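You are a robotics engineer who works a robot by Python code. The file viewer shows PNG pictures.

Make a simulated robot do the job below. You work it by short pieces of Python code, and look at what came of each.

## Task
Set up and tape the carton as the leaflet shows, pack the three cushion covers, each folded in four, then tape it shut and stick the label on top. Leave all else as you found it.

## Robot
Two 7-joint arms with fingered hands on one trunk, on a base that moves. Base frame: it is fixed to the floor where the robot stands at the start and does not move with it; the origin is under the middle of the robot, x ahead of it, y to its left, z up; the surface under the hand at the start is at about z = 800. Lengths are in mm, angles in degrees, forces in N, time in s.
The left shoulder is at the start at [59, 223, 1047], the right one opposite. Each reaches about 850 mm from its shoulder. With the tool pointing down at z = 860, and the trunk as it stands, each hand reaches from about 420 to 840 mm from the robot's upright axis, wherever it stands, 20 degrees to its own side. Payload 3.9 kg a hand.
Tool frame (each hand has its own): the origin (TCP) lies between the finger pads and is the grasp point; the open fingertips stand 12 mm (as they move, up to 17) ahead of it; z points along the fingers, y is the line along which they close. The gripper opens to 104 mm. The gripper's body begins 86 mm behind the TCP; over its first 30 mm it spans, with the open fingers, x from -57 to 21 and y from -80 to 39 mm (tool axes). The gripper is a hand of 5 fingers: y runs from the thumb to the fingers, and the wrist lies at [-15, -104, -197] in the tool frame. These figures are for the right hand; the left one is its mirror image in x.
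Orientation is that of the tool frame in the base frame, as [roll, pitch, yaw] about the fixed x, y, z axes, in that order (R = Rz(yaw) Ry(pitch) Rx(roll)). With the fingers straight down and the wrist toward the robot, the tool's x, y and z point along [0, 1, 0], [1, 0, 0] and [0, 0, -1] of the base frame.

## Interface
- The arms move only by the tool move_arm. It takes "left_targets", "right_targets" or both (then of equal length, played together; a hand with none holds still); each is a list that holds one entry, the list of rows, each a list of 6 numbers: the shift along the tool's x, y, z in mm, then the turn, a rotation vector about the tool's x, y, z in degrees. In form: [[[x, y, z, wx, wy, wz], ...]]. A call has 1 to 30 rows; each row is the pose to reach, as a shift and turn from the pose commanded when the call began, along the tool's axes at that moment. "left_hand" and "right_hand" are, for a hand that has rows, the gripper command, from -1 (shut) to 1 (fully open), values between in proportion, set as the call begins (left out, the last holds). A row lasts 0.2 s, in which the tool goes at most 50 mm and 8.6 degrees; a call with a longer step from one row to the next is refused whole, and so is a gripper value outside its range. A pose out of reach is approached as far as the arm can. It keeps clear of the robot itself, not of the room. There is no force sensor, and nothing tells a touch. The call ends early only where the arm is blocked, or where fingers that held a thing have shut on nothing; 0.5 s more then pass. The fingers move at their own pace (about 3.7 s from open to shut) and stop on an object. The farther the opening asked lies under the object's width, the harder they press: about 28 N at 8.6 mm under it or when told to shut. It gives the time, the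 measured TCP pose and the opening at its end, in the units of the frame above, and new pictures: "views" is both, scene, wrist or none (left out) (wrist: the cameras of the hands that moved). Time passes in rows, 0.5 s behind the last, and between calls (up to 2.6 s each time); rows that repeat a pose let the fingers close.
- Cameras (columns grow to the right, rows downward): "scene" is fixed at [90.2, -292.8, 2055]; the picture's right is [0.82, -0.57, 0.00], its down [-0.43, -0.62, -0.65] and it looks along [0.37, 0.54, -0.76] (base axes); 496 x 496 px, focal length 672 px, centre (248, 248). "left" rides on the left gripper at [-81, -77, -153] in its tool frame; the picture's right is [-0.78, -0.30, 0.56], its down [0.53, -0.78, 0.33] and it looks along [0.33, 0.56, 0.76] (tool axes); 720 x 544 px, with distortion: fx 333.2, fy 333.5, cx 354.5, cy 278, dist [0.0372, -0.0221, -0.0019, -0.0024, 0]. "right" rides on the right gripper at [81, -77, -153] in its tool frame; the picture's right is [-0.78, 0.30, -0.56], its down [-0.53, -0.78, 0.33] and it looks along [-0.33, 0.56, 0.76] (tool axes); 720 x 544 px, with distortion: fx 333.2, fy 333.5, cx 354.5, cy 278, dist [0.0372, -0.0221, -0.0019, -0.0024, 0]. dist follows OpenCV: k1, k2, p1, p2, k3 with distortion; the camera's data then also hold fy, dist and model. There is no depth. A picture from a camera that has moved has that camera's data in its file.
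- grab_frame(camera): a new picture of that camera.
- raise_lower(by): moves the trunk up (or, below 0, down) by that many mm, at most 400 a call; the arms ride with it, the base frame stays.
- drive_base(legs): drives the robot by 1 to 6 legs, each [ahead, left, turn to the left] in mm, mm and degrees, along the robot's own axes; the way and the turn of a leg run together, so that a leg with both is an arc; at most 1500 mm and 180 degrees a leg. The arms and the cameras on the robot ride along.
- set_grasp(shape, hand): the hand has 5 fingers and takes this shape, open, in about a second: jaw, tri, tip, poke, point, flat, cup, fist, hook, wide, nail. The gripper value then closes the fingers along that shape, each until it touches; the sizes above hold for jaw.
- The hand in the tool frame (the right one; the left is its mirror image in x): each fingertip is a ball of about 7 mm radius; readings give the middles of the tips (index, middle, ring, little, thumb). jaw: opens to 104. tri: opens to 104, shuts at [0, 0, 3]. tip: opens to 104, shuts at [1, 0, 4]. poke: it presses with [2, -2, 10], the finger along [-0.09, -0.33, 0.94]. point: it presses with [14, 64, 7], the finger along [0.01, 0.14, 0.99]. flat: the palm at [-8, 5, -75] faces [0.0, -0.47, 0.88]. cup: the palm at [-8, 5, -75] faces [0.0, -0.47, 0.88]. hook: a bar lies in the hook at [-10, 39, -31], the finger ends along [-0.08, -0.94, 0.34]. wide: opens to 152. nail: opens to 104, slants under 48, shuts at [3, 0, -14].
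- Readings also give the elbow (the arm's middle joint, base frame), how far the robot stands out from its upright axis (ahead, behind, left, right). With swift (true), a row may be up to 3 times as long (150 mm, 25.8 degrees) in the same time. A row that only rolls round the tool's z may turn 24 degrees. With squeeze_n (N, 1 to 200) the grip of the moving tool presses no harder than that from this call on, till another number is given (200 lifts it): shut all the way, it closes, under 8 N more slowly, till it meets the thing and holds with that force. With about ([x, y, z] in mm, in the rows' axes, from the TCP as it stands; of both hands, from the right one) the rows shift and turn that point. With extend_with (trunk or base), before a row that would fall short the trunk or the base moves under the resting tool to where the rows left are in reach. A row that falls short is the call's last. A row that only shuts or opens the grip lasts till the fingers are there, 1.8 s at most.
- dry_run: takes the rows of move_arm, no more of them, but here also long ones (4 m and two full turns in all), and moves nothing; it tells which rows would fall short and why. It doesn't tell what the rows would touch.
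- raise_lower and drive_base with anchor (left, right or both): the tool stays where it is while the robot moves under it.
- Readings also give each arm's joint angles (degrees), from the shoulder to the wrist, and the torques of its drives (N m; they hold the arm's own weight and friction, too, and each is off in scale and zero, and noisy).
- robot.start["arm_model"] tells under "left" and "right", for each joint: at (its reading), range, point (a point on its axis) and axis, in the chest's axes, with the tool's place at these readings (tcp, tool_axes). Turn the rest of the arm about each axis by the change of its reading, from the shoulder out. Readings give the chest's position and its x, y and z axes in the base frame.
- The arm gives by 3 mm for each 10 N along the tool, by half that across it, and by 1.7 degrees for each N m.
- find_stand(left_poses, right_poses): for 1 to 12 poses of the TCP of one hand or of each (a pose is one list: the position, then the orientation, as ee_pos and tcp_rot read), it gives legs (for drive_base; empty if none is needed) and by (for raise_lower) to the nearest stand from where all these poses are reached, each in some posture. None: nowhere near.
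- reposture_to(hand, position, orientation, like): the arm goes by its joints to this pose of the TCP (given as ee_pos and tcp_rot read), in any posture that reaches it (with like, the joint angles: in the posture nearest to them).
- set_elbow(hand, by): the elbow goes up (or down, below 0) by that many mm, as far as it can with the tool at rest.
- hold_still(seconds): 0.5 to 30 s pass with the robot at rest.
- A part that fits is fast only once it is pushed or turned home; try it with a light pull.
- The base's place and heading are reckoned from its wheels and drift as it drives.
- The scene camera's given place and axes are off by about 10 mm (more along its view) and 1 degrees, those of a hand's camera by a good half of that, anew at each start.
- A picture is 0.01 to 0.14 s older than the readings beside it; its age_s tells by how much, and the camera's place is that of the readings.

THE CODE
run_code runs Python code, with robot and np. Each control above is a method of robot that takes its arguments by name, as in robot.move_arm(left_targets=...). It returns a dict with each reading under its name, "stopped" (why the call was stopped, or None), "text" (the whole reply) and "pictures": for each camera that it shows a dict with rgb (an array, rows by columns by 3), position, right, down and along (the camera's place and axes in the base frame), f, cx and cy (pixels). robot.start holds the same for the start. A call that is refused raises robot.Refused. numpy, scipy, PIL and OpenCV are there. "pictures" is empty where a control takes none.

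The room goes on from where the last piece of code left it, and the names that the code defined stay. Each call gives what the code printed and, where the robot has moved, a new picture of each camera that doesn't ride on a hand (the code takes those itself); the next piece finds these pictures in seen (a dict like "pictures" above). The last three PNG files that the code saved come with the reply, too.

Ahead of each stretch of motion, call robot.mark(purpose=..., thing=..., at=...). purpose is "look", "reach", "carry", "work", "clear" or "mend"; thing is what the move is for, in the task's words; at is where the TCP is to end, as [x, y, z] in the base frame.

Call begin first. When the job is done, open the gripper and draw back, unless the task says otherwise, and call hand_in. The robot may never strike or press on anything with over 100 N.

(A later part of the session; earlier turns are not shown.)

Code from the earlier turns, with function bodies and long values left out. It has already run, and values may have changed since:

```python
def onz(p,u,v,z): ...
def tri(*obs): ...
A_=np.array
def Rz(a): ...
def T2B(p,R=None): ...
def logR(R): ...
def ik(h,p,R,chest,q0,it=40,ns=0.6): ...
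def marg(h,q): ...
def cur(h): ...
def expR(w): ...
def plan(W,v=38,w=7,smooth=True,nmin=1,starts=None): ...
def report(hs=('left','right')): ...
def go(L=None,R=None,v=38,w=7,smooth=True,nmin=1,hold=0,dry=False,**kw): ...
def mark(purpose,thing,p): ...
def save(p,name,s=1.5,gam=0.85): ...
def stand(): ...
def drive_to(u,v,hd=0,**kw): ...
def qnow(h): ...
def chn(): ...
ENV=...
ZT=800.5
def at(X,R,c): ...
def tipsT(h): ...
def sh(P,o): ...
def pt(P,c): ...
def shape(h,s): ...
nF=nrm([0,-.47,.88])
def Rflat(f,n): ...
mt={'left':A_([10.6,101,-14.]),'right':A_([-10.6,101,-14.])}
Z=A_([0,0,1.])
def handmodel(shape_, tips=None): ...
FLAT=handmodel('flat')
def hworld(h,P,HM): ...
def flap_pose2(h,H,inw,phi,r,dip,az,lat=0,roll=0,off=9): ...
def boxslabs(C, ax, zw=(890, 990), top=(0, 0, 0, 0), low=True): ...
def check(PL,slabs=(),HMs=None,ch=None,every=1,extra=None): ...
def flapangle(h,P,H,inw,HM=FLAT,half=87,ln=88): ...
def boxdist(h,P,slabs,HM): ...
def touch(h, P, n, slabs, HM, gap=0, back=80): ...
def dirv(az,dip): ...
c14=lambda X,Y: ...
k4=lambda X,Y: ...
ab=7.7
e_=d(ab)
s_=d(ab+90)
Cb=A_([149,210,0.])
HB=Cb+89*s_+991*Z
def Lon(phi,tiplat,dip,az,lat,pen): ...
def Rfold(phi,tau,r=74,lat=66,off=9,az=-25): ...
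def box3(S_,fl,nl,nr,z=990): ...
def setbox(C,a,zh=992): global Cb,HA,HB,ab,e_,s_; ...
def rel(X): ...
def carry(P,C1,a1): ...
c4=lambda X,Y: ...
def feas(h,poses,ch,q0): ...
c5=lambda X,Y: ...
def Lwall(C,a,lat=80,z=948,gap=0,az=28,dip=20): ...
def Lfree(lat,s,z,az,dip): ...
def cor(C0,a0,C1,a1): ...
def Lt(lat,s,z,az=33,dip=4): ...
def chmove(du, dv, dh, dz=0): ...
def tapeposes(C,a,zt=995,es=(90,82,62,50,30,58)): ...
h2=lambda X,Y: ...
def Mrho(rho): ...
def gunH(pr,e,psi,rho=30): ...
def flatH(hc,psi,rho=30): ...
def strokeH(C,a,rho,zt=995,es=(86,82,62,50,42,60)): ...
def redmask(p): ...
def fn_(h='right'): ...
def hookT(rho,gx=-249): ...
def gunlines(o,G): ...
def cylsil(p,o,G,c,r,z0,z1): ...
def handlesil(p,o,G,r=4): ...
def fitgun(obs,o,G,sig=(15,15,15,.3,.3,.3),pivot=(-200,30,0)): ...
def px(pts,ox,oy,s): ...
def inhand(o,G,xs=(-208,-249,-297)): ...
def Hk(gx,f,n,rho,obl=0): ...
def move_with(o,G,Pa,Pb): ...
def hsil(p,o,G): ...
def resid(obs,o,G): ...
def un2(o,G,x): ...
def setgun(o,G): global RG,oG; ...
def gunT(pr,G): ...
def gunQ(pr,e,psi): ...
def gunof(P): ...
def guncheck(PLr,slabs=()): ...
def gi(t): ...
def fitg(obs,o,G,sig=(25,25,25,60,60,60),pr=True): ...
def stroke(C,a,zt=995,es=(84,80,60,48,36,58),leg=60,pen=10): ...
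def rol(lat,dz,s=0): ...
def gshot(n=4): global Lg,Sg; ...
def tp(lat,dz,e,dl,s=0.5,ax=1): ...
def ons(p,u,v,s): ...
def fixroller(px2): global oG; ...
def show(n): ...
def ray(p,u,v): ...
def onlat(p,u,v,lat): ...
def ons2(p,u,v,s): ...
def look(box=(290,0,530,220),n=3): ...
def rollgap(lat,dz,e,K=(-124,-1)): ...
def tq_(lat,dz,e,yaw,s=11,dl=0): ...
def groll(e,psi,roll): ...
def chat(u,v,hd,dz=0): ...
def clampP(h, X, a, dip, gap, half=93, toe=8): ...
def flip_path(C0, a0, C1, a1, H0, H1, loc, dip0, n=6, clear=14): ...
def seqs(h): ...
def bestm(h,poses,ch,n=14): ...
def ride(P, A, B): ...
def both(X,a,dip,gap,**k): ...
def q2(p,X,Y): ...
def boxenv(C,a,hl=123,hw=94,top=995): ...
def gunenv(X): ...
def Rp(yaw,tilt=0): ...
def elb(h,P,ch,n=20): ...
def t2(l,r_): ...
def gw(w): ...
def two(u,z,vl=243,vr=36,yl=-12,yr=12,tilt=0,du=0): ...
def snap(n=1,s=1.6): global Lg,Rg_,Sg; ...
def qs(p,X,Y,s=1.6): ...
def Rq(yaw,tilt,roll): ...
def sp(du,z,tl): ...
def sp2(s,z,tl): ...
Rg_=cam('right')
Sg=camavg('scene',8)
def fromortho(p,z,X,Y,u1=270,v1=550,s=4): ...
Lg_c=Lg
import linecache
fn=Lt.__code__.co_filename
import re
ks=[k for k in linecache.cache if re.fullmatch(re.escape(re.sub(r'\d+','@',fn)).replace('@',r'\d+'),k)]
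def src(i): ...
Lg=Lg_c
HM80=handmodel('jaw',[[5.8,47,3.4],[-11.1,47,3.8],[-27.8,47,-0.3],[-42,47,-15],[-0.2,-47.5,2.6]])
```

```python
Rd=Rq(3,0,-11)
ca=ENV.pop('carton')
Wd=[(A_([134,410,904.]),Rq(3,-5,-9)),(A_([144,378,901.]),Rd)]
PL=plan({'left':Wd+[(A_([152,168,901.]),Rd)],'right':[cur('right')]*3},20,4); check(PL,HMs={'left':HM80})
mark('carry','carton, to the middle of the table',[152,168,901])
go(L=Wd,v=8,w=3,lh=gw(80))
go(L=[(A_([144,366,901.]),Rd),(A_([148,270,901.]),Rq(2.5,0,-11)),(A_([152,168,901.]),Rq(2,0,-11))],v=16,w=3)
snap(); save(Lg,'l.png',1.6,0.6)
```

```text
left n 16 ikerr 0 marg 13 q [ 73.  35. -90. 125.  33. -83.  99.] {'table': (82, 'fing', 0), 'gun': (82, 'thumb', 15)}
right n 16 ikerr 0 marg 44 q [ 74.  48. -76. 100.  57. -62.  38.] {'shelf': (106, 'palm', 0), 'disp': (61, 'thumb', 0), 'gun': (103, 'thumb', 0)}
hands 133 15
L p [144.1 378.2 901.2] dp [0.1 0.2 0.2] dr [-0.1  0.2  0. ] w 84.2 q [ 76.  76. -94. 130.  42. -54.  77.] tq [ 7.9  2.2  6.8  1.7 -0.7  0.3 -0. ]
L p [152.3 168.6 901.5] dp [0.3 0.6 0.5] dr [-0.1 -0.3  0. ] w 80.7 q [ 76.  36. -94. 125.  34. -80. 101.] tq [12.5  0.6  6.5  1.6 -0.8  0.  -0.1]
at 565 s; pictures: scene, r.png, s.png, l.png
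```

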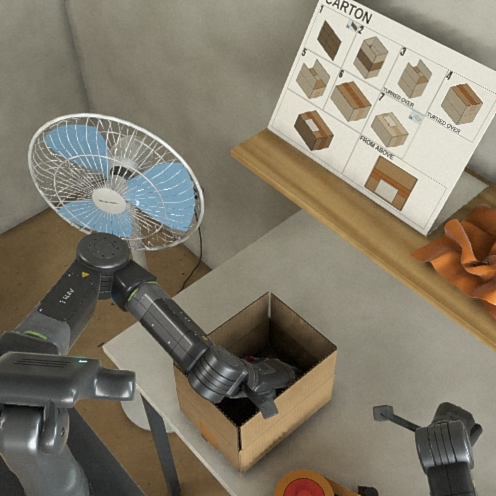

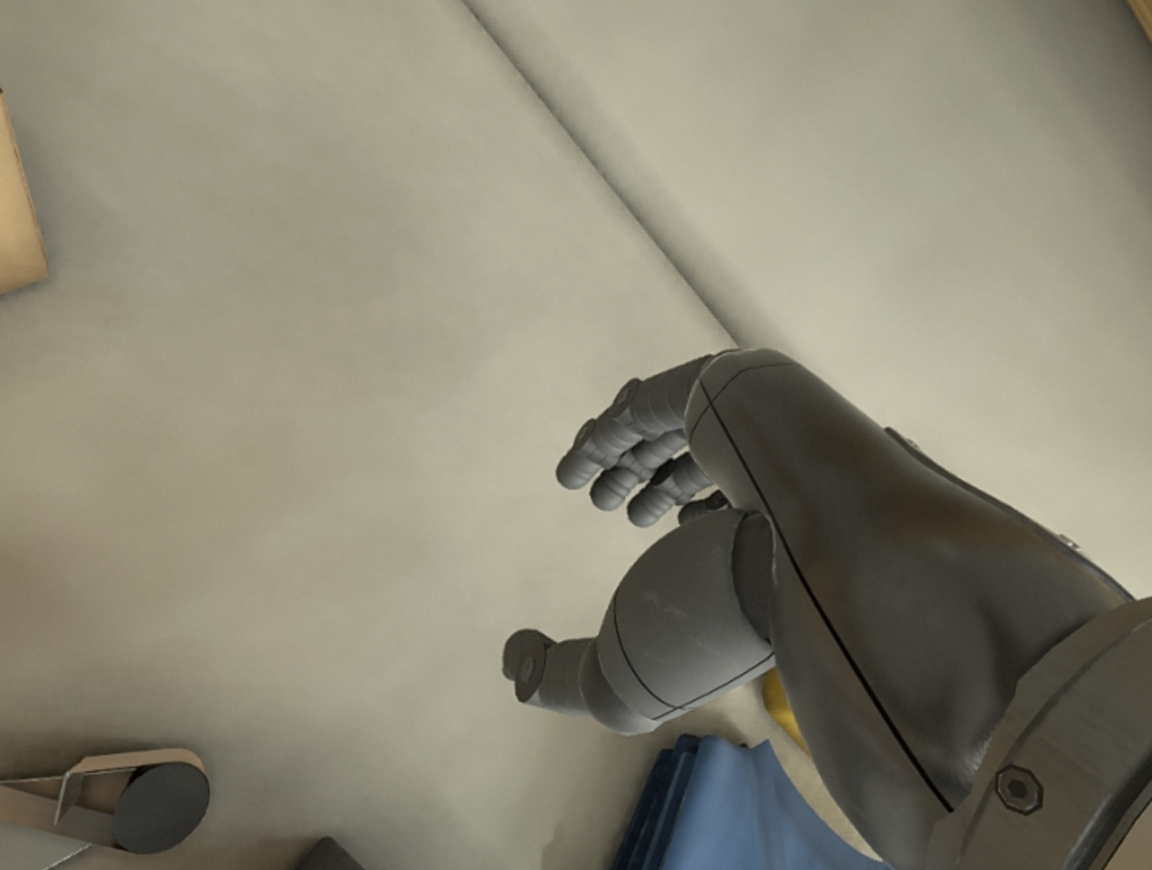

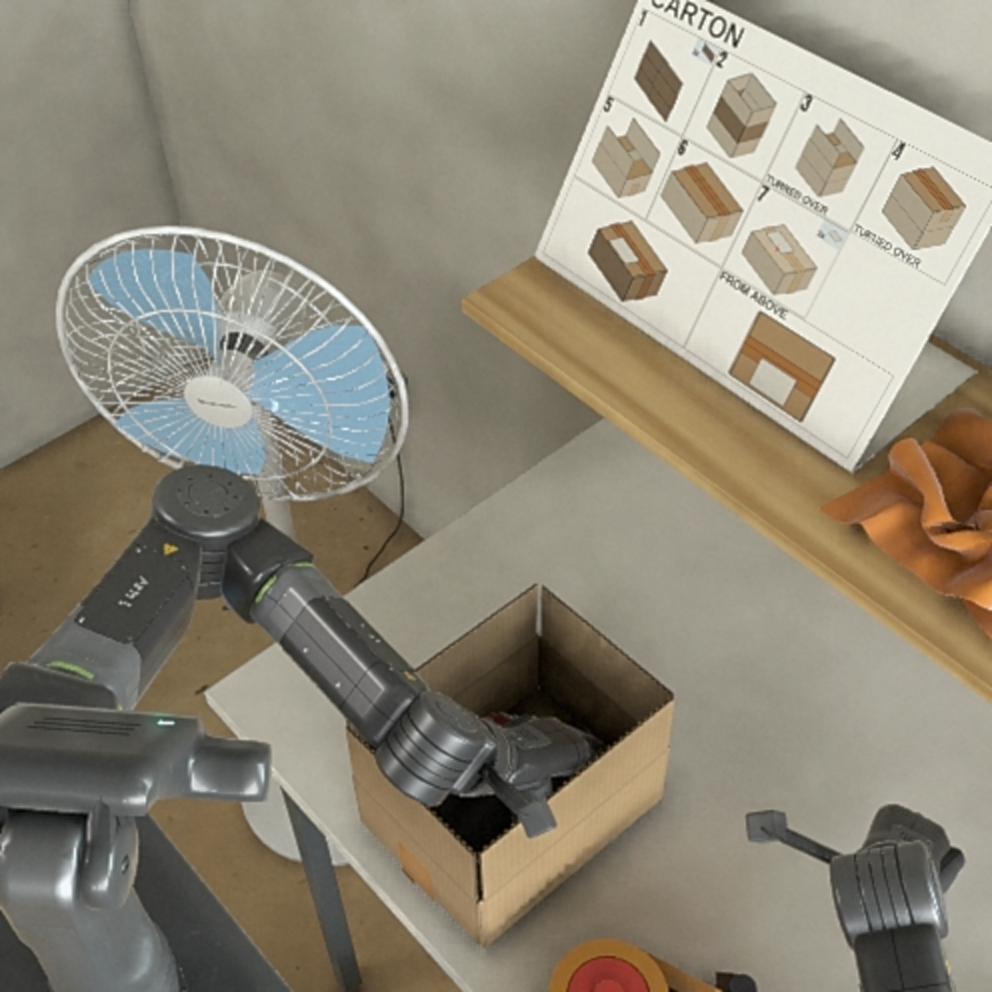

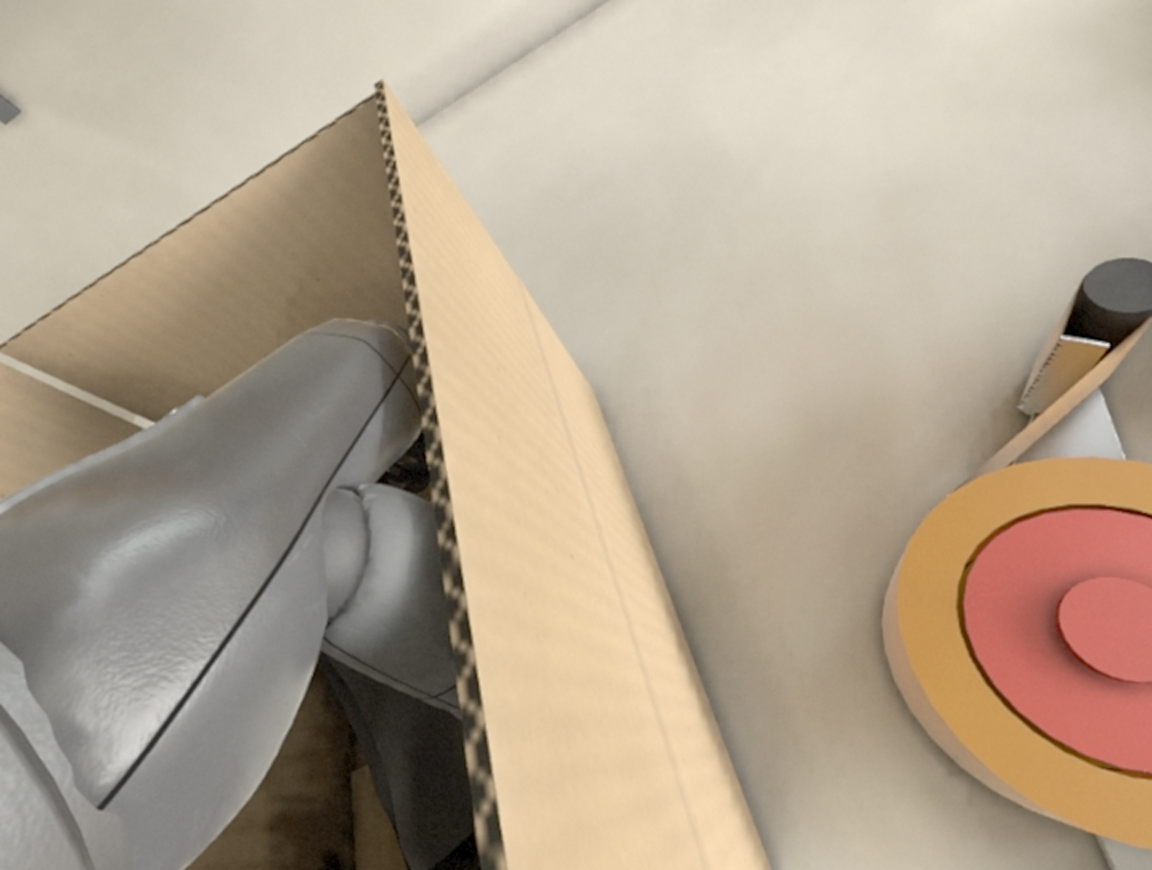

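```python
print([onz(*q2(Sg,*p),992).round(1) for p in [(538,585),(674,695),(479,852)]], tri(qs(Lg,381,83),q2(Sg,674,695)), tri(qs(Lg,592,388),q2(Sg,663,799),qs(Rg_,48,276)), tri(qs(Lg,524,288),q2(Sg,669,748)))
print(onz(*qs(Lg,768,868),801).round(1),onz(*q2(Sg,484,946),801).round(1))
```

```text
[array([271.5, 335.1, 992. ]), array([276.4, 156.5, 992. ]), array([ 40.3, 160.5, 992. ])] (array([274.1, 152.5, 995.8]), [2.3, 2.3]) (array([276. , 150.2, 808. ]), [0.7, 1.9, 1.3]) (array([276.2, 151.8, 900. ]), [2.2, 2.2])
[ 41.8 157.  801. ] [ 38.  160.1 801. ]
at 565 s; pictures: none, as the robot has not moved
```

```python
setbox([156,245],-1,905); ZS=902
ch0=chn(); (su,sv),hd0=stand(); A0=(su,sv,hd0)
Hn=Cb-119*e_+ZS*Z; Hf=Cb+119*e_+ZS*Z
JO=handmodel('jaw',[[6,59,3],[-11,59,4],[-28,60,0],[-43,57,-19],[0,-60,2]])
def Rfar(phi,r,tilt,s=-30,yaw=0,off=9):
    a=np.radians(phi); e=-np.sin(a)*e_+np.cos(a)*Z; n=np.cos(a)*e_+np.sin(a)*Z
    return at(Hf+r*e+off*n+s*s_,Rp(ab+yaw,tilt),[-11,59,3.5])
def Lnear(phi,r,dip,az,s=10,roll=0): return flap_pose2('left',Hn,e_,phi,r,dip,az,s,roll)
KR=[Rfar(-10,76,-15),Rfar(0,76,-15),Rfar(30,74,-15),Rfar(55,70,-13),Rfar(68,66,-6),Rfar(98,60,0)]
def slabs(n=0,f=0,b=0,a=0): return boxslabs(Cb,ab,(ZS,ZS),top=(n,f,b,a))
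def hdist(PLh,PRh,HL,HR):
    a=hworld('left',PLh,HL); b=hworld('right',PRh,HR); return (np.linalg.norm(a[:,None]-b[None],axis=2)-HL[2][:,None]-HR[2][None]).min()
for P in KR: print(rel(pt(P,[-11,59,3.5])),rel(pt(P,[0,-60,2])),[np.round(x) if not isinstance(x,str) else x for x in boxdist('right',P,slabs(None,None),JO)[:2]])
for az,dips,roll,s in ((-35,(35,35,40,46,48),0,0),(-35,(35,35,40,46,48),20,0),(-35,(35,35,40,46,48),-20,0),(-25,(42,42,46,50,52),12,8),(-25,(42,42,46,50,52),-12,8),(-45,(35,35,42,50,52),25,0)):
    KL=[Lnear(ph,r_,dp,az,s,roll) for (ph,r_),dp in zip(((-10,72),(0,72),(30,66),(55,60),(66,56)),dips)]
    print(az,roll,[flapangle('left',P,Hn,e_) for P in KL[1:]],[round(boxdist('left',P,slabs(None,None),FLAT)[0]) for P in KL],[round(hdist(a,b,FLAT,JO)) for a,b in zip(KL,KR)],hworld('left',KL[0],FLAT)[0].round())
```

```text
[141. -30. 975.] [  27.  -19. 1008.] [np.float64(29.0), 'fing']
[128. -30. 978.] [  13.  -19. 1010.] [np.float64(22.0), 'fing']
[ 90. -30. 971.] [ -25.  -19. 1003.] [np.float64(18.0), 'fing']
[ 67. -30. 950.] [-49. -19. 978.] [np.float64(17.0), 'fing']
[ 61. -30. 935.] [-57. -19. 949.] [np.float64(16.0), 'fing']
[ 58. -30. 903.] [-61. -19. 904.] [np.float64(15.0), 'fing']
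-35 0 [(4, 78, 'fing'), (32, 75, 'fing'), (55, 61, 'fing'), (66, 57, 'fing')] [35, 32, 29, 27, 26] [154, 130, 67, 31, 14] [-129.  358. 1178.]
-35 20 [(6, 84, 'fing'), (31, 82, 'fing'), (55, 61, 'fing'), (66, 57, 'fing')] [43, 42, 40, 39, 37] [150, 126, 61, 31, 14] [-143.  340. 1176.]
-35 -20 [(2, 72, 'fing'), (31, 68, 'fing'), (55, 61, 'fing'), (66, 57, 'fing')] [35, 28, 19, 18, 16] [157, 133, 67, 27, 10] [-118.  377. 1173.]
-25 12 [(4, 82, 'fing'), (30, 67, 'fing'), (55, 61, 'fing'), (66, 57, 'fing')] [34, 31, 30, 29, 29] [156, 132, 69, 34, 18] [-128.  315. 1198.]
-25 -12 [(0, 73, 'fing'), (30, 67, 'fing'), (55, 61, 'fing'), (66, 57, 'fing')] [33, 26, 20, 19, 18] [158, 134, 69, 27, 10] [-117.  340. 1196.]
-45 25 [(8, 85, 'fing'), (33, 84, 'fing'), (55, 61, 'fing'), (66, 57, 'fing')] [46, 46, 46, 42, 35] [146, 122, 56, 25, 14] [-129.  364. 1174.]
at 565 s; pictures: none, as the robot has not moved
```

```python
KL=[Lnear(ph,r_,dp,-35,8,10) for (ph,r_),dp in zip(((-10,72),(0,72),(30,66),(55,60),(66,56)),(35,35,40,46,48))]
def Lsl(phi,pen,dip=-30,over=18,az=15,lat=25):
    a=np.radians(phi); e=np.sin(a)*-s_+np.cos(a)*Z; E=HB+88*e+lat*e_
    f=dirv(ab-90+az,dip); R=Rflat(f,-Z); n=R@nF
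    return touch('left',at(E+over*f,R,mt['left']),n,[(HB,e_,e,117,88)],FLAT,-pen,back=40)
KB=[Lsl(0,-8),Lsl(2,1),Lsl(15,3),Lsl(30,3),Lsl(42,3,dip=-24,over=12)]
KB2=[Lt(25,14,962,25,2),Lt(25,14,935,28,4),Lt(25,14,911,30,5)]
KA=[Rfold(ph,20,r=r_,lat=40,off=o,az=-13) for ph,r_,o in((-8,80,12),(0,80,9),(30,77,7),(60,73,5),(90,69,4))]
Lexit=[(A_([150,180,930.]),Rq(2,0,-9)),(A_([146,225,1010.]),Rq(-5,0,-3)),(A_([140,270,1055.]),Rp(-25))]
def runchain(h,poses,ch,q,n=4):
    out=[]; mm=99; we=0; P0=poses[0]
    q,e=ik(h,*T2B(*P0),ch,q,80)
    for P1 in poses[1:]:
        dR=logR(P1[1]@P0[1].T)
        for t in np.linspace(0,1,n+1)[1:]:
            q,e=ik(h,*T2B(P0[0]+t*(P1[0]-P0[0]),expR(dR*t)@P0[1]),ch,q); mm=min(mm,marg(h,q)); we=max(we,e)
        out.append(q.round()); P0=P1
    return out,round(mm),round(we)
qL=runchain('left',[cur('left')]+Lexit,chn(),qnow('left'))[0][-1]
Rpre=(A_([290,10,1030.]),Rp(10)); qR=runchain('right',[cur('right'),Rpre],chn(),qnow('right'))[0][-1]
for S in [(-410,140,0,0),(-425,100,0,0),(-410,140,0,-90),(-425,110,5,-90),(-400,180,0,-90),(-400,110,8,-90),(-424,60,10,-90)]:
    ch=chat(*S); dz=A_([0,0,0])
    Lp=ride(Lexit[-1],A0,S); Rr=ride(Rpre,A0,S)
    o1,m1,e1=runchain('left',[Lp]+KL,ch,qL); o2,m2,e2=runchain('left',[KL[-1],KL[0],sh(KB[0],30*s_)]+KB+KB2,ch,o1[-1],8)
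    o3,m3,e3=runchain('right',[Rr]+KR,ch,qR); o4,m4,e4=runchain('right',[KR[-1],sh(KR[-1],120*Z),sh(KA[0],40*Z)]+KA,ch,o3[-1],8)
    print(S,'Lnear',m1,e1,'LB',m2,e2,'Rfar',m3,e3,'RA',m4,e4); print('    ',o1[0],o2[3],o2[-1],o3[0],o4[2],o4[-1])
```

```text
(-410, 140, 0, 0) Lnear 4 0 LB 4 0 Rfar 0 45 RA 23 0
     [ 90.  63. -91. 140.  64. -69.  37.] [  49.   24.  -14.   31.  122.  -91. -101.] [ 33.  31. -19.  77.  86. -64. -60.] [ 93. -23. -79.   2.  67. -72.  31.] [ 71.  31. -67.  70. 112. -55. -54.] [ 63.  16. -61.  61.  99. -51. -54.]
(-425, 100, 0, 0) Lnear 8 0 LB 0 46 Rfar 0 60 RA 14 0
     [ 89.  71. -90. 136.  68. -65.  26.] [  63.   24.  -16.    4.  118. -102. -111.] [ 36.  32. -16.  69.  89. -68. -67.] [ 91. -13. -85.  31.  68. -73.  49.] [ 72.  24. -66.  64. 109. -55. -53.] [ 65.   8. -60.  51.  98. -51. -57.]
(-410, 140, 0, -90) Lnear 7 0 LB 5 0 Rfar 0 46 RA 22 0
     [102.  62. -82. 137.  83. -77.  33.] [ 48.  29. -13.  51. 125. -84. -84.] [ 39.  37. -21.  85.  88. -67. -47.] [102. -23. -78.   2.  71. -80.  29.] [ 79.  31. -63.  71. 111. -62. -46.] [ 70.  18. -60.  67.  98. -56. -44.]
(-425, 110, 5, -90) Lnear 14 0 LB 5 10 Rfar 0 38 RA 22 0
     [100.  60. -82. 130.  84. -74.  23.] [ 65.  21. -18.  21. 121. -95. -96.] [ 48.  32. -26.  73.  90. -70. -55.] [101. -23. -78.   2.  69. -80.  32.] [ 79.  34. -64.  73. 110. -59. -43.] [ 71.  21. -61.  67.  97. -54. -41.]
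(-400, 180, 0, -90) Lnear 6 0 LB 6 0 Rfar 3 5 RA 30 0
     [103.  54. -83. 138.  81. -79.  43.] [ 43.  28. -14.  61. 124. -78. -81.] [ 38.  34. -23.  91.  83. -65. -41.] [101. -18. -76.  13.  70. -82.  31.] [ 78.  37. -62.  74. 113. -64. -48.] [ 68.  25. -58.  72.  99. -58. -44.]
(-400, 110, 8, -90) Lnear 11 0 LB 11 0 Rfar 4 8 RA 27 0
     [101.  59. -82. 133.  84. -74.  25.] [ 59.  21. -19.  33. 123. -92. -91.] [ 47.  31. -28.  77.  91. -70. -53.] [101. -14. -77.  17.  68. -84.  40.] [ 79.  43. -68.  84. 110. -54. -37.] [ 71.  30. -65.  79.  97. -48. -33.]
(-424, 60, 10, -90) Lnear 19 0 LB 5 55 Rfar 0 48 RA 19 0
     [ 99.  62. -82. 125.  87. -72.  11.] [ 63.  20. -11.  27. 115. -98. -91.] [ 56.  30. -33.  60.  98. -72. -65.] [ 99.  -9. -82.  30.  69. -83.  50.] [ 82.  37. -71.  78. 110. -52. -36.] [ 73.  23. -67.  69.  97. -47. -34.]
at 565 s; pictures: none, as the robot has not moved
```

```python
def Rfar(phi,r,tilt,s=-18,yaw=8,off=9):
    a=np.radians(phi); e=-np.sin(a)*e_+np.cos(a)*Z; n=np.cos(a)*e_+np.sin(a)*Z
    return at(Hf+r*e+off*n+s*s_,Rp(ab+yaw,tilt),[-11,59,3.5])
KR=[Rfar(-10,76,-10,off=11),Rfar(0,76,-11,off=11),Rfar(30,74,-13,off=10),Rfar(55,70,-13),Rfar(68,66,-6),Rfar(98,60,0,s=-22,yaw=4)]
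for P in KR: print(rel(pt(P,[-11,59,3.5])),rel(pt(P,[0,-60,2])),[np.round(x) if not isinstance(x,str) else x for x in boxdist('right',P,slabs(None,None),JO)[:2]])
print([round(hdist(a,b,FLAT,JO)) for a,b in zip(KL,KR)])
for S in [(-400,170,10,0),(-400,160,8,0),(-395,150,8,0),(-390,170,12,0),(-400,190,8,0),(-400,170,10,-90),(-390,150,10,-90),(-390,150,10,-50)]:
    ch=chat(*S)
    Lp=ride(Lexit[-1],A0,S); Rr=ride(Rpre,A0,S)
    o1,m1,e1=runchain('left',[Lp]+KL,ch,qL); o2,m2,e2=runchain('left',[KL[-1],KL[0],sh(KB[0],30*s_)]+KB+KB2,ch,o1[-1],8)
    o3,m3,e3=runchain('right',[Rr]+KR,ch,qR); o4,m4,e4=runchain('right',[KR[-1],sh(KR[-1],120*Z),sh(KA[0],40*Z)]+KA,ch,o3[-1],8)
    print(S,'Lnear',m1,e1,'LB',m2,e2,'Rfar',m3,e3,'RA',m4,e4); print('    ',o1[0],o2[3],o2[-1],o3[0],o4[2],o4[-1])
```

```text
[143. -18. 975.] [ 26. -23. 997.] [np.float64(42.0), 'fing']
[130. -18. 978.] [  13.  -23. 1002.] [np.float64(35.0), 'fing']
[ 91. -18. 971.] [-25. -23. 999.] [np.float64(31.0), 'fing']
[ 67. -18. 950.] [-49. -23. 978.] [np.float64(30.0), 'fing']
[ 61. -18. 935.] [-57. -24. 949.] [np.float64(28.0), 'fing']
[ 58. -22. 903.] [-61. -19. 904.] [np.float64(19.0), 'palm']
[153, 130, 69, 38, 23]
(-400, 170, 10, 0) Lnear 10 0 LB 5 12 Rfar 31 0 RA 28 0
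     [ 91.  45. -91. 133.  63. -70.  39.] [  64.    9.  -20.    7.  118.  -94. -111.] [ 41.  20. -29.  71.  83. -63. -60.] [ 88.  10. -78.  56.  60. -79.  49.] [ 68.  53. -67.  85. 117. -50. -52.] [ 58.  38. -61.  79. 101. -45. -48.]
(-400, 160, 8, 0) Lnear 9 0 LB 5 7 Rfar 28 0 RA 29 0
     [ 90.  50. -91. 135.  63. -70.  38.] [  59.   13.  -19.   18.  119.  -93. -106.] [ 39.  23. -27.  73.  84. -64. -60.] [ 88.   5. -78.  50.  60. -78.  47.] [ 69.  48. -67.  83. 115. -51. -51.] [ 59.  33. -62.  76. 100. -46. -48.]
(-395, 150, 8, 0) Lnear 8 0 LB 5 6 Rfar 27 0 RA 29 0
     [ 90.  52. -91. 136.  64. -69.  37.] [  58.   15.  -19.   20.  120.  -93. -105.] [ 39.  24. -27.  73.  85. -64. -61.] [ 88.   4. -78.  50.  60. -78.  48.] [ 69.  48. -68.  84. 114. -49. -50.] [ 60.  33. -64.  77. 100. -44. -46.]
(-390, 170, 12, 0) Lnear 10 0 LB 5 9 Rfar 30 0 RA 27 0
     [ 91.  43. -91. 134.  63. -70.  39.] [  62.    8.  -22.   12.  118.  -94. -109.] [ 41.  19. -31.  71.  83. -63. -60.] [ 87.  15. -78.  63.  60. -81.  52.] [ 69.  58. -70.  89. 119. -46. -51.] [ 58.  43. -64.  84. 102. -41. -45.]
(-400, 190, 8, 0) Lnear 10 0 LB 10 0 Rfar 32 0 RA 29 0
     [ 91.  43. -92. 134.  62. -72.  44.] [  53.   13.  -20.   29.  120.  -87. -102.] [ 39.  21. -30.  74.  82. -61. -57.] [ 87.  10. -78.  56.  61. -78.  47.] [ 67.  51. -65.  82. 117. -53. -55.] [ 57.  36. -59.  77. 102. -48. -51.]
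(-400, 170, 10, -90) Lnear 13 0 LB 13 0 Rfar 26 0 RA 28 0
     [102.  45. -84. 131.  81. -75.  36.] [ 56.  16. -21.  43. 121. -84. -87.] [ 48.  25. -33.  79.  85. -66. -47.] [ 97.   8. -77.  52.  66. -85.  45.] [ 78.  53. -65.  86. 116. -57. -43.] [ 67.  40. -61.  84. 101. -51. -37.]
(-390, 150, 10, -90) Lnear 10 0 LB 10 0 Rfar 26 0 RA 27 0
     [102.  49. -83. 134.  82. -75.  33.] [ 55.  19. -20.  44. 122. -86. -87.] [ 47.  27. -31.  81.  87. -67. -48.] [ 97.   6. -78.  52.  66. -85.  47.] [ 79.  53. -68.  89. 115. -54. -40.] [ 69.  39. -64.  86.  99. -48. -33.]
(-390, 150, 10, -50) Lnear 9 0 LB 9 0 Rfar 28 0 RA 28 0
     [ 97.  50. -86. 135.  74. -72.  35.] [ 55.  17. -20.  36. 122. -88. -94.] [ 44.  25. -30.  78.  86. -66. -54.] [ 93.   7. -78.  54.  63. -83.  49.] [ 75.  53. -69.  89. 115. -50. -43.] [ 65.  39. -65.  84.  99. -45. -38.]
at 565 s; pictures: none, as the robot has not moved
```

```python
zt=908; setbox([156,230],0,905)
G3=Rz(-9.7); hf=A_([9.,19,829])
Ppick=Hk(-262,28,18,-55,-4)
TPs=[gunQ(rol(150,-58),84,0),gunQ(rol(112,-58),88,0),gunQ(rol(112,5),82,0),gunQ(rol(70,7),69,0),gunQ(rol(28,3),57,0),tp(-112,12,45,12),tp(-138,0,45,4),tp(-140,-10,20,0),tq_(-133,-8,3,0),tq_(-133,-55,3,0),tq_(-128,-2,5,0),tq_(-135,-22,38,0),tq_(-132,-38,68,0)]
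for P in TPs: 
    X=hworld('right',P,JO); print(P[0].round(),X[0].round(),X[3].round(),{k_:int(min(ENV[k_](x)-r_ for x,r_ in zip(X,JO[2]))) for k_ in('shelf','table')})
q0=[80,20,-50,45,130,-50,15]
for S in [(-355,-9,22),(-424,-4,18),(-390,-5,20),(-375,-5,22)]:
  for dz in (0,-45,-90,-130):
    ch=chat(*S,dz); q,e=ik('right',*T2B(*TPs[0]),ch,q0,100); o=[(round(e),round(marg('right',q)))]
    for P0,P1 in zip(TPs,TPs[1:]):
        qq,m,w=runchain('right',[P0,P1],ch,q,3); q=qq[-1]; o.append((w,m))
    qp,ep=ik('right',*T2B(*Ppick),ch,[40,30,-40,90,90,-30,-20],100)
    print(S,dz,' '.join('%d/%d'%x for x in o),'pick',round(ep),round(marg('right',qp)))
setbox([156,245],-1,905)
```

```text
[ 266.  289. 1124.] [ 302.   68. 1122.] [ 284.  118. 1215.] {'shelf': 35, 'table': 275}
[ 247.  289. 1126.] [ 283.   68. 1121.] [ 272.  118. 1215.] {'shelf': 56, 'table': 274}
[ 219.  289. 1186.] [ 254.   68. 1184.] [ 233.  118. 1277.] {'shelf': 79, 'table': 337}
[ 116.  289. 1170.] [ 152.   68. 1176.] [ 110.  118. 1261.] {'shelf': 177, 'table': 329}
[  24.  289. 1137.] [  57.   68. 1151.] [  -1.  118. 1226.] {'shelf': 270, 'table': 301}
[-167.  289. 1099.] [-138.   69. 1119.] [-210.  119. 1180.] {'shelf': 466, 'table': 301}
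[-188.  289. 1092.] [-158.   69. 1113.] [-231.  119. 1174.] {'shelf': 487, 'table': 304}
[-247.  289.  982.] [-229.   69. 1013.] [-320.  119. 1038.] {'shelf': 571, 'table': 266}
[-254.  300.  903.] [-246.   79.  939.] [-341.  129.  935.] {'shelf': 609, 'table': 236}
[-254.  300.  856.] [-246.   79.  892.] [-341.  129.  888.] {'shelf': 620, 'table': 216}
[-249.  300.  919.] [-239.   79.  954.] [-334.  129.  954.] {'shelf': 598, 'table': 238}
[-204.  300. 1048.] [-177.   79. 1072.] [-257.  129. 1123.] {'shelf': 508, 'table': 278}
[ -90.  300. 1123.] [ -55.   79. 1130.] [ -98.  129. 1214.] {'shelf': 384, 'table': 288}
(-355, -9, 22) 0 0/22 0/28 0/32 0/38 0/40 0/15 0/14 0/15 0/23 0/32 0/29 0/18 0/19 pick 0 7
(-355, -9, 22) -45 0/26 0/29 0/33 0/38 0/39 0/14 0/12 0/12 0/18 0/27 0/23 0/15 0/17 pick 0 3
(-355, -9, 22) -90 0/26 0/30 0/33 0/38 0/40 0/14 0/12 0/11 0/14 0/21 0/18 0/13 0/16 pick 0 0
(-355, -9, 22) -130 0/23 0/28 0/32 0/37 0/42 0/15 0/13 0/10 0/11 0/17 0/15 0/12 0/16 pick 0 0
(-424, -4, 18) 0 78/0 72/0 48/0 46/0 100/0 200/0 211/0 219/0 206/0 174/0 188/0 210/0 190/0 pick 0 9
(-424, -4, 18) -45 75/0 69/0 46/0 46/0 101/0 205/0 218/0 236/0 228/0 199/0 212/0 223/0 198/0 pick 0 5
(-424, -4, 18) -90 75/0 69/0 48/0 43/0 99/0 206/0 219/0 253/0 247/0 222/0 234/0 238/0 201/0 pick 0 2
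(-424, -4, 18) -130 77/0 72/0 52/0 38/0 95/0 202/0 215/0 263/0 260/0 241/0 250/0 249/0 200/0 pick 0 0
(-390, -5, 20) 0 36/1 30/1 10/0 71/0 123/0 222/0 233/0 237/0 220/0 185/0 201/0 229/0 211/0 pick 0 8
(-390, -5, 20) -45 33/0 27/0 1/5 0/27 0/34 0/18 0/16 0/15 0/19 0/28 0/24 0/17 0/20 pick 0 5
(-390, -5, 20) -90 33/0 27/0 6/0 67/0 122/0 228/0 242/0 273/0 266/0 237/0 251/0 257/0 224/0 pick 0 1
(-390, -5, 20) -130 36/0 30/0 10/0 0/26 0/34 0/19 0/16 0/11 0/13 0/18 0/16 0/14 0/20 pick 0 0
(-375, -5, 22) 0 12/19 5/0 25/0 85/0 137/0 232/0 242/0 246/0 226/0 189/0 206/0 237/0 220/0 pick 0 8
(-375, -5, 22) -45 7/13 0/5 0/29 0/35 0/42 0/15 0/13 0/13 0/18 0/26 0/23 0/15 0/18 pick 0 4
(-375, -5, 22) -90 7/13 0/5 0/29 0/35 0/43 0/15 0/13 0/11 0/14 0/21 0/18 0/14 0/17 pick 0 1
(-375, -5, 22) -130 12/18 5/0 16/0 76/0 130/0 233/0 247/0 293/0 289/0 265/0 276/0 278/0 232/0 pick 0 0
at 565 s; pictures: none, as the robot has not moved
```

```python
S6=(-398,195,8); ENV.pop('carton',None)
Rpre=(A_([300,30,1048.]),Rp(2,-8))
Lexit=[(A_([150,182,930.]),Rq(2,0,-9)),(A_([146,222,1010.]),Rq(-8,0,-3)),(A_([135,262,1060.]),Rp(-32,-4))]
PL=plan({'left':Lexit,'right':[(A_([292,-60,965.]),Rp(13)),(A_([297,-10,1020.]),Rp(6,-5)),Rpre]},36,7); check(PL,slabs())
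Lp=ride(Lexit[-1],A0,S6); Rr=ride(Rpre,A0,S6); print(Lp[0],Rr[0], KL[0][0],KR[0][0])
AL=[sh(KL[0],A_([-12,40,45])),sh(KL[0],A_([-8,8,10])),KL[0]]; AR=[sh(KR[0],A_([-15,-12,58])),sh(KR[0],A_([2,0,30])),KR[0]]
PL=plan({'left':AL,'right':AR},34,7,starts={'left':Lp,'right':Rr}); check(PL,slabs(),{'left':FLAT,'right':JO},ch=chat(*S6))
print([round(boxdist('left',P,slabs(),FLAT)[0]) for P in PL['left']],[round(boxdist('right',P,slabs(),JO)[0]) for P in PL['right']])
```

```text
left n 8 ikerr 0 marg 13 q [ 98.  56. -82. 128.  80. -73.  43.] {'table': (102, 'fing', 0), 'gun': (95, 'thumb', 0), 'box': (5, 'fing', 0)}
right n 8 ikerr 0 marg 28 q [ 91.  27. -77.  87.  65. -87.  56.] {'shelf': (34, 'fing', 6), 'disp': (75, 'thumb', 0), 'gun': (113, 'thumb', 0)}
hands 130 1
[ -28.86  389.76 1060.  ] [ 167.18  183.32 1048.  ] [-67.13 315.66 968.81] [240.29 228.42 988.63]
left n 7 ikerr 0 marg 6 q [ 93.  42. -94. 135.  62. -71.  46.] {'box': (4, 'fing', 6)}
right n 7 ikerr 0 marg 26 q [ 88.  12. -79.  58.  62. -78.  48.] {'shelf': (81, 'fing', 4), 'box': (13, 'fing', 6)}
hands 144 0
[65, 54, 47, 34, 18, 9, 5] [40, 42, 38, 36, 28, 15, 13]
at 565 s; pictures: none, as the robot has not moved
```

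```python
S6=(-405,208,8)
mark('clear','carton',Lexit[-1][0])
go(L=Lexit,R=[(A_([292,-60,965.]),Rp(13)),(A_([297,-10,1020.]),Rp(6,-5)),Rpre],v=36,w=7,rh=1,lh=1,squeeze_n=200)
shape('left','flat')
mark('reach','carton short flaps',KR[0][0])
drive_to(*S6)
PL=plan({'left':AL,'right':AR},34,7); check(PL,slabs())
snap(); save(Rg_,'r.png',1.6,0.7); report()
```

```text
L p [ 134.3  262.  1059.5] dp [-0.7  0.  -0.5] dr [-0.4 -0.   0.3] w 97.2 q [ 97.  55. -80. 128.  79. -75.  43.] tq [11.8 -0.9  6.6 -1.2 -0.5  0.5 -0.1]
R p [ 299.4   30.7 1047.8] dp [-0.6  0.7 -0.2] dr [-0.2 -0.2 -0. ] w 98.0 q [ 90.  27. -74.  88.  63. -89.  56.] tq [14.7  0.2  7.3  0.1 -0.3  0.6 -0. ]
left flat [[-11.9, 90.3, -16.6], [10.8, 103.7, -17.5], [32.4, 92.4, -19.7], [53.9, 73.1, -32.4], [-47.6, 52.8, -46.0]] None
stand (array([-409.6,  208.1]), np.float64(7.9)) None
left n 7 ikerr 0 marg 9 q [ 89.  38. -90. 131.  61. -74.  45.] {'box': (4, 'fing', 6)}
right n 7 ikerr 0 marg 27 q [ 88.  12. -80.  56.  63. -77.  45.] {'shelf': (81, 'fing', 4), 'box': (7, 'fing', 6)}
hands 144 0
L p [ -40.5  404.9 1058.8] dp [0. 0. 0.] dr [0. 0. 0.] w 0.0 q [ 97.  55. -80. 128.  79. -74.  43.] tq [11.2 -1.1  6.5 -1.6 -0.5  0.7 -0.1]
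R p [ 155.7  198.3 1047.7] dp [0. 0. 0.] dr [0. 0. 0.] w 98.0 q [ 90.  27. -74.  88.  63. -88.  55.] tq [14.7 -0.1  7.3  0.1 -0.2  0.7 -0.1]
at 573 s; pictures: scene, l.png, s.png, r.png
```

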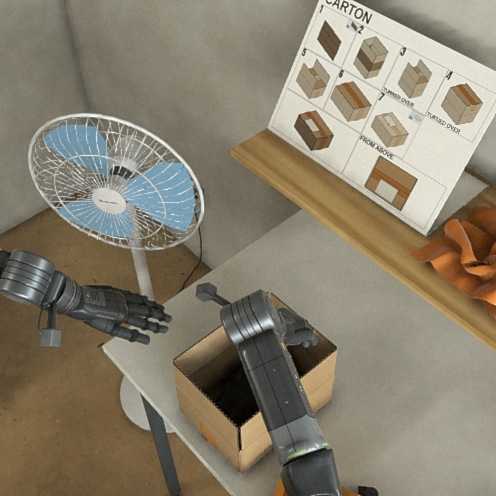

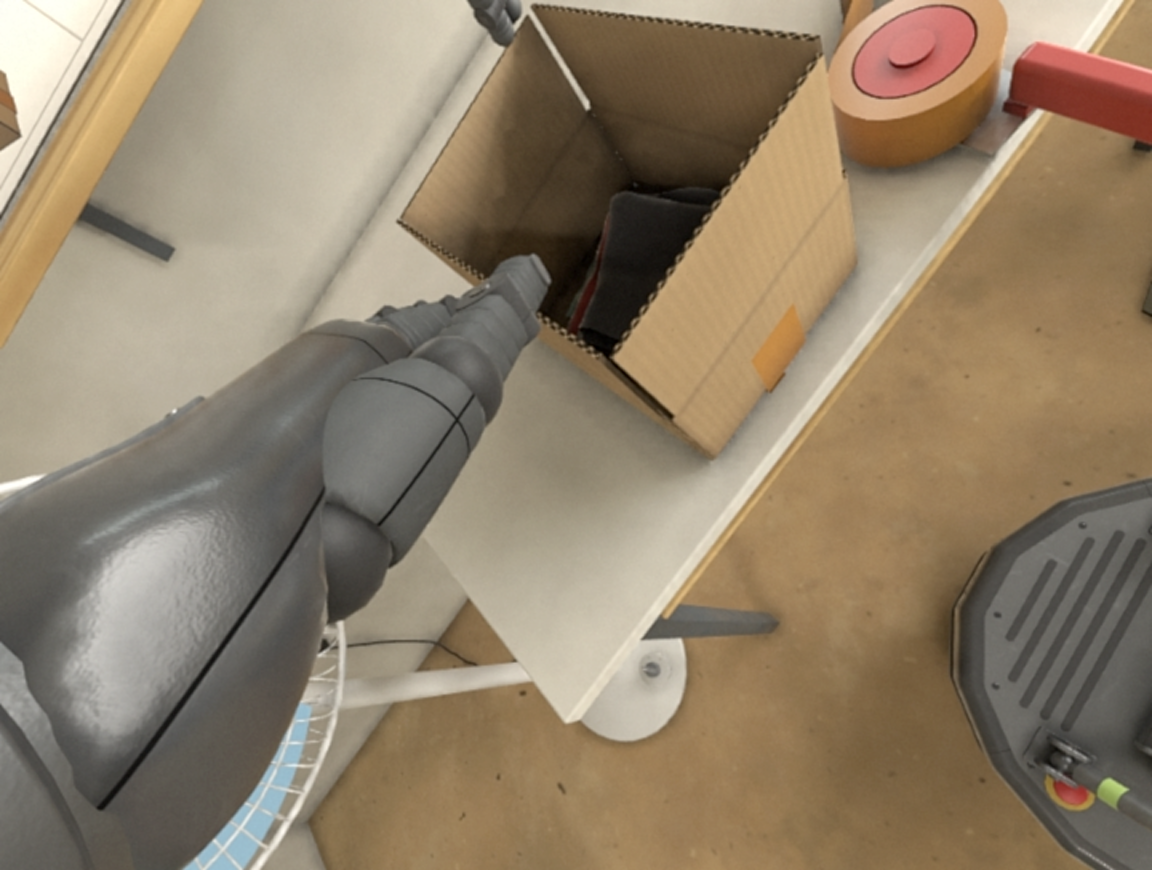

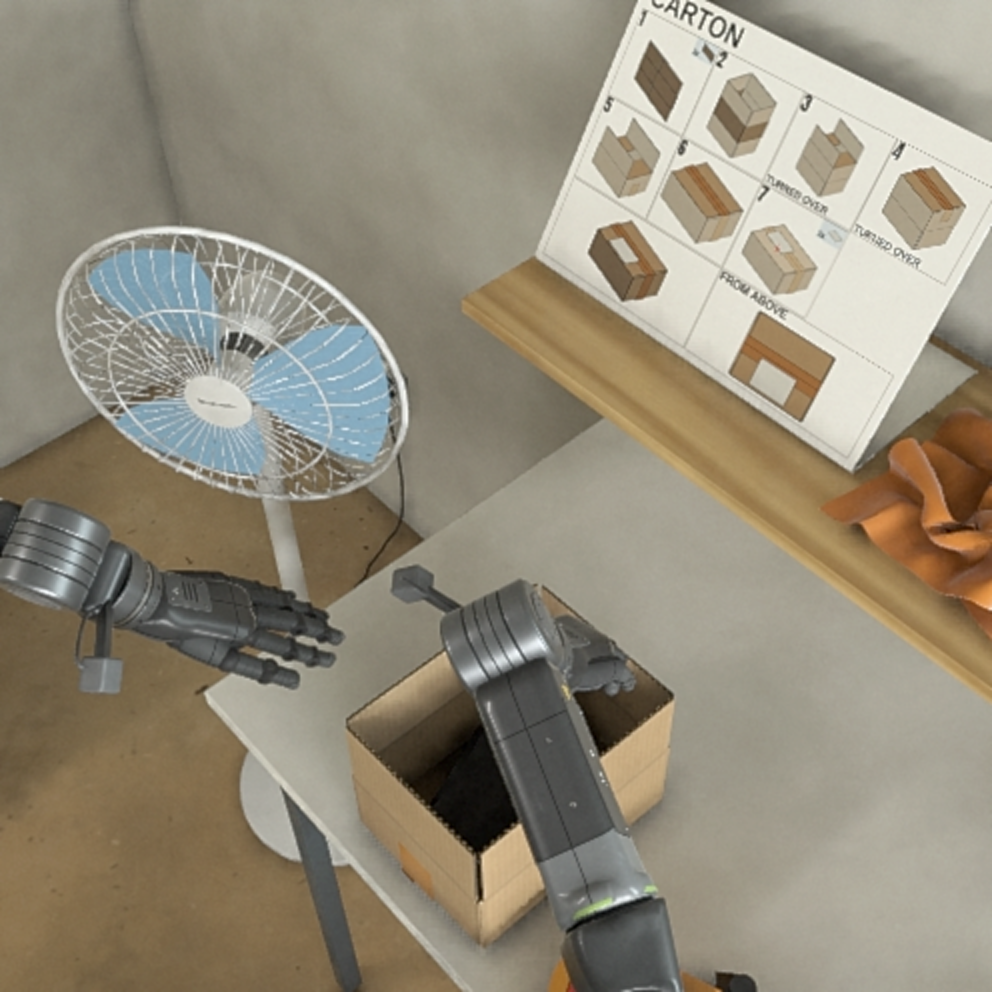

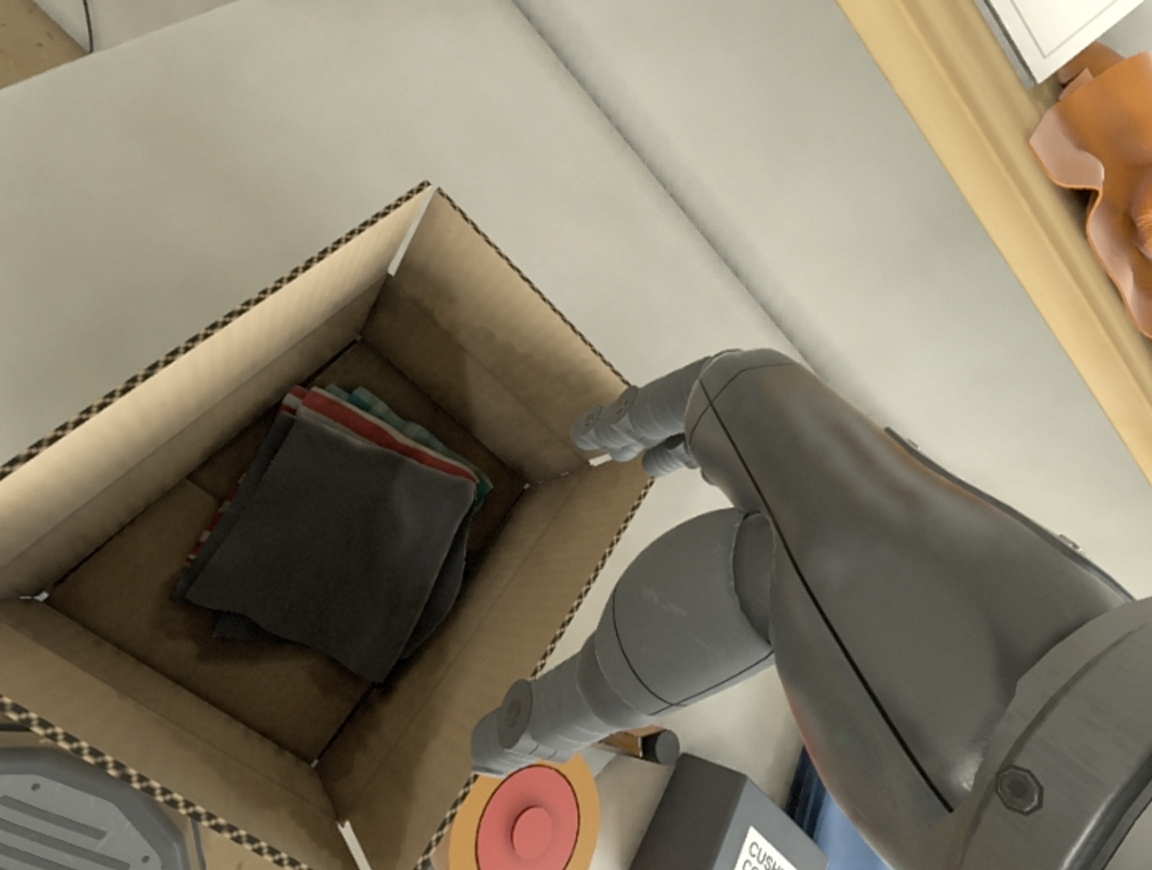

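```python
print('top FL',tri(qs(Lg,400,221),qs(Rg_,431,185)))
print('hinge FR',tri(qs(Lg,590,110),qs(Rg_,590,462)),'hinge NR',tri(qs(Lg,843,174),qs(Rg_,340,824)))
print('top',[onz(*qs(Lg,*p),992).round() for p in [(400,221),(533,7),(820,39),(612,355)]])
print('floor R',[onz(*qs(Rg_,*p),804).round() for p in [(358,339),(527,486),(316,763),(43,597)]])
print('bottom L',[onz(*qs(Lg,*p),801).round() for p in [(714,459),(857,262)]],'hinge',onz(*qs(Lg,674,418),902).round(),onz(*qs(Rg_,391,273),902).round())
print('table corner',onz(*qs(Lg,569,722),ZT).round(), 'knob',tri(qs(Lg,912,46),qs(Rg_,532,832)))
```

```text
top FL (array([272.4, 333.2, 994.2]), [0.7, 0.7])
hinge FR (array([282.3, 154.3, 896.8]), [0.9, 0.9]) hinge NR (array([ 37.5, 160.1, 902.3]), [0.7, 0.7])
top [array([276., 332., 992.]), array([275., 152., 992.]), array([ 41., 156., 992.]), array([ 36., 334., 992.])]
floor R [array([275., 336., 804.]), array([278., 158., 804.]), array([ 40., 163., 804.]), array([ 37., 340., 804.])]
bottom L [array([ 36., 342., 801.]), array([ 38., 158., 801.])] hinge [ 33. 338. 902.] [278. 336. 902.]
table corner [  3. 582. 800.] knob (array([ 76.6,  33.3, 856.8]), [1.2, 1.2])
at 573 s; pictures: none, as the robot has not moved
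```

```python
setbox([157,246.5],-1,905); Hn=Cb-119*e_+ZS*Z; Hf=Cb+119*e_+ZS*Z
KR=[Rfar(-10,76,-10,off=11),Rfar(0,76,-11,off=11),Rfar(30,74,-13,off=10),Rfar(55,70,-13),Rfar(68,66,-6),Rfar(98,60,0,s=-22,yaw=4)]
KL=[Lnear(ph,r_,dp,-35,8,10) for (ph,r_),dp in zip(((-10,72),(0,72),(30,66),(55,60),(66,56)),(35,35,40,46,48))]
AL=[sh(KL[0],A_([-12,40,45])),sh(KL[0],A_([-8,8,10])),KL[0]]; AR=[sh(KR[0],A_([-15,-12,58])),sh(KR[0],A_([2,0,30])),KR[0]]
go(L=AL,R=AR,v=32,w=7)
mark('work','carton short flaps',KR[-1][0])
go(L=KL[1:3],R=KR[1:3],v=11,w=4)
print(rel(tipsT('left')),rel(tipsT('right')))
snap(); save(Rg_,'r.png',1.6,0.7)
```

```text
L p [-66.2 317.1 969.2] dp [-0.  -0.   0.4] dr [-0.2  0.  -0.2] w 0.0 q [ 89.  38. -89. 131.  61. -74.  44.] tq [12.6  0.3  6.7 -0.3 -0.7  0.4  0. ]
R p [241.1 229.7 988.9] dp [-0.2 -0.2  0.3] dr [-0. -0. -0.] w 98.0 q [ 86.  12. -75.  56.  59. -78.  44.] tq [17.1 -0.6  6.2  1.2 -0.2  0.6 -0.1]
L p [-20.2 315.4 971.7] dp [-0.7 -0.8  1.6] dr [ 0.  -0.2 -0.3] w 0.0 q [ 90.  33. -89. 118.  69. -75.  35.] tq [14.4  0.   7.2 -0.8 -1.1  0.6  0. ]
R p [190.9 229.8 988.2] dp [ 1.1 -1.1  0.4] dr [-0.1 -0.4 -0. ] w 98.9 q [ 86.  17. -76.  70.  61. -84.  52.] tq [14.2 -1.8  6.6  1.9  0.5  0.1 -0.2]
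[[-116.   -4.  969.]
 [ -91.    2.  969.]
 [ -83.   23.  977.]
 [ -85.   53.  997.]
 [-160.  -10. 1000.]] [[  93.   -2.  973.]
 [  94.  -19.  972.]
 [  94.  -36.  975.]
 [  99.  -51.  994.]
 [ -24.  -25. 1000.]]
at 581 s; pictures: scene, l.png, s.png, r.png
```

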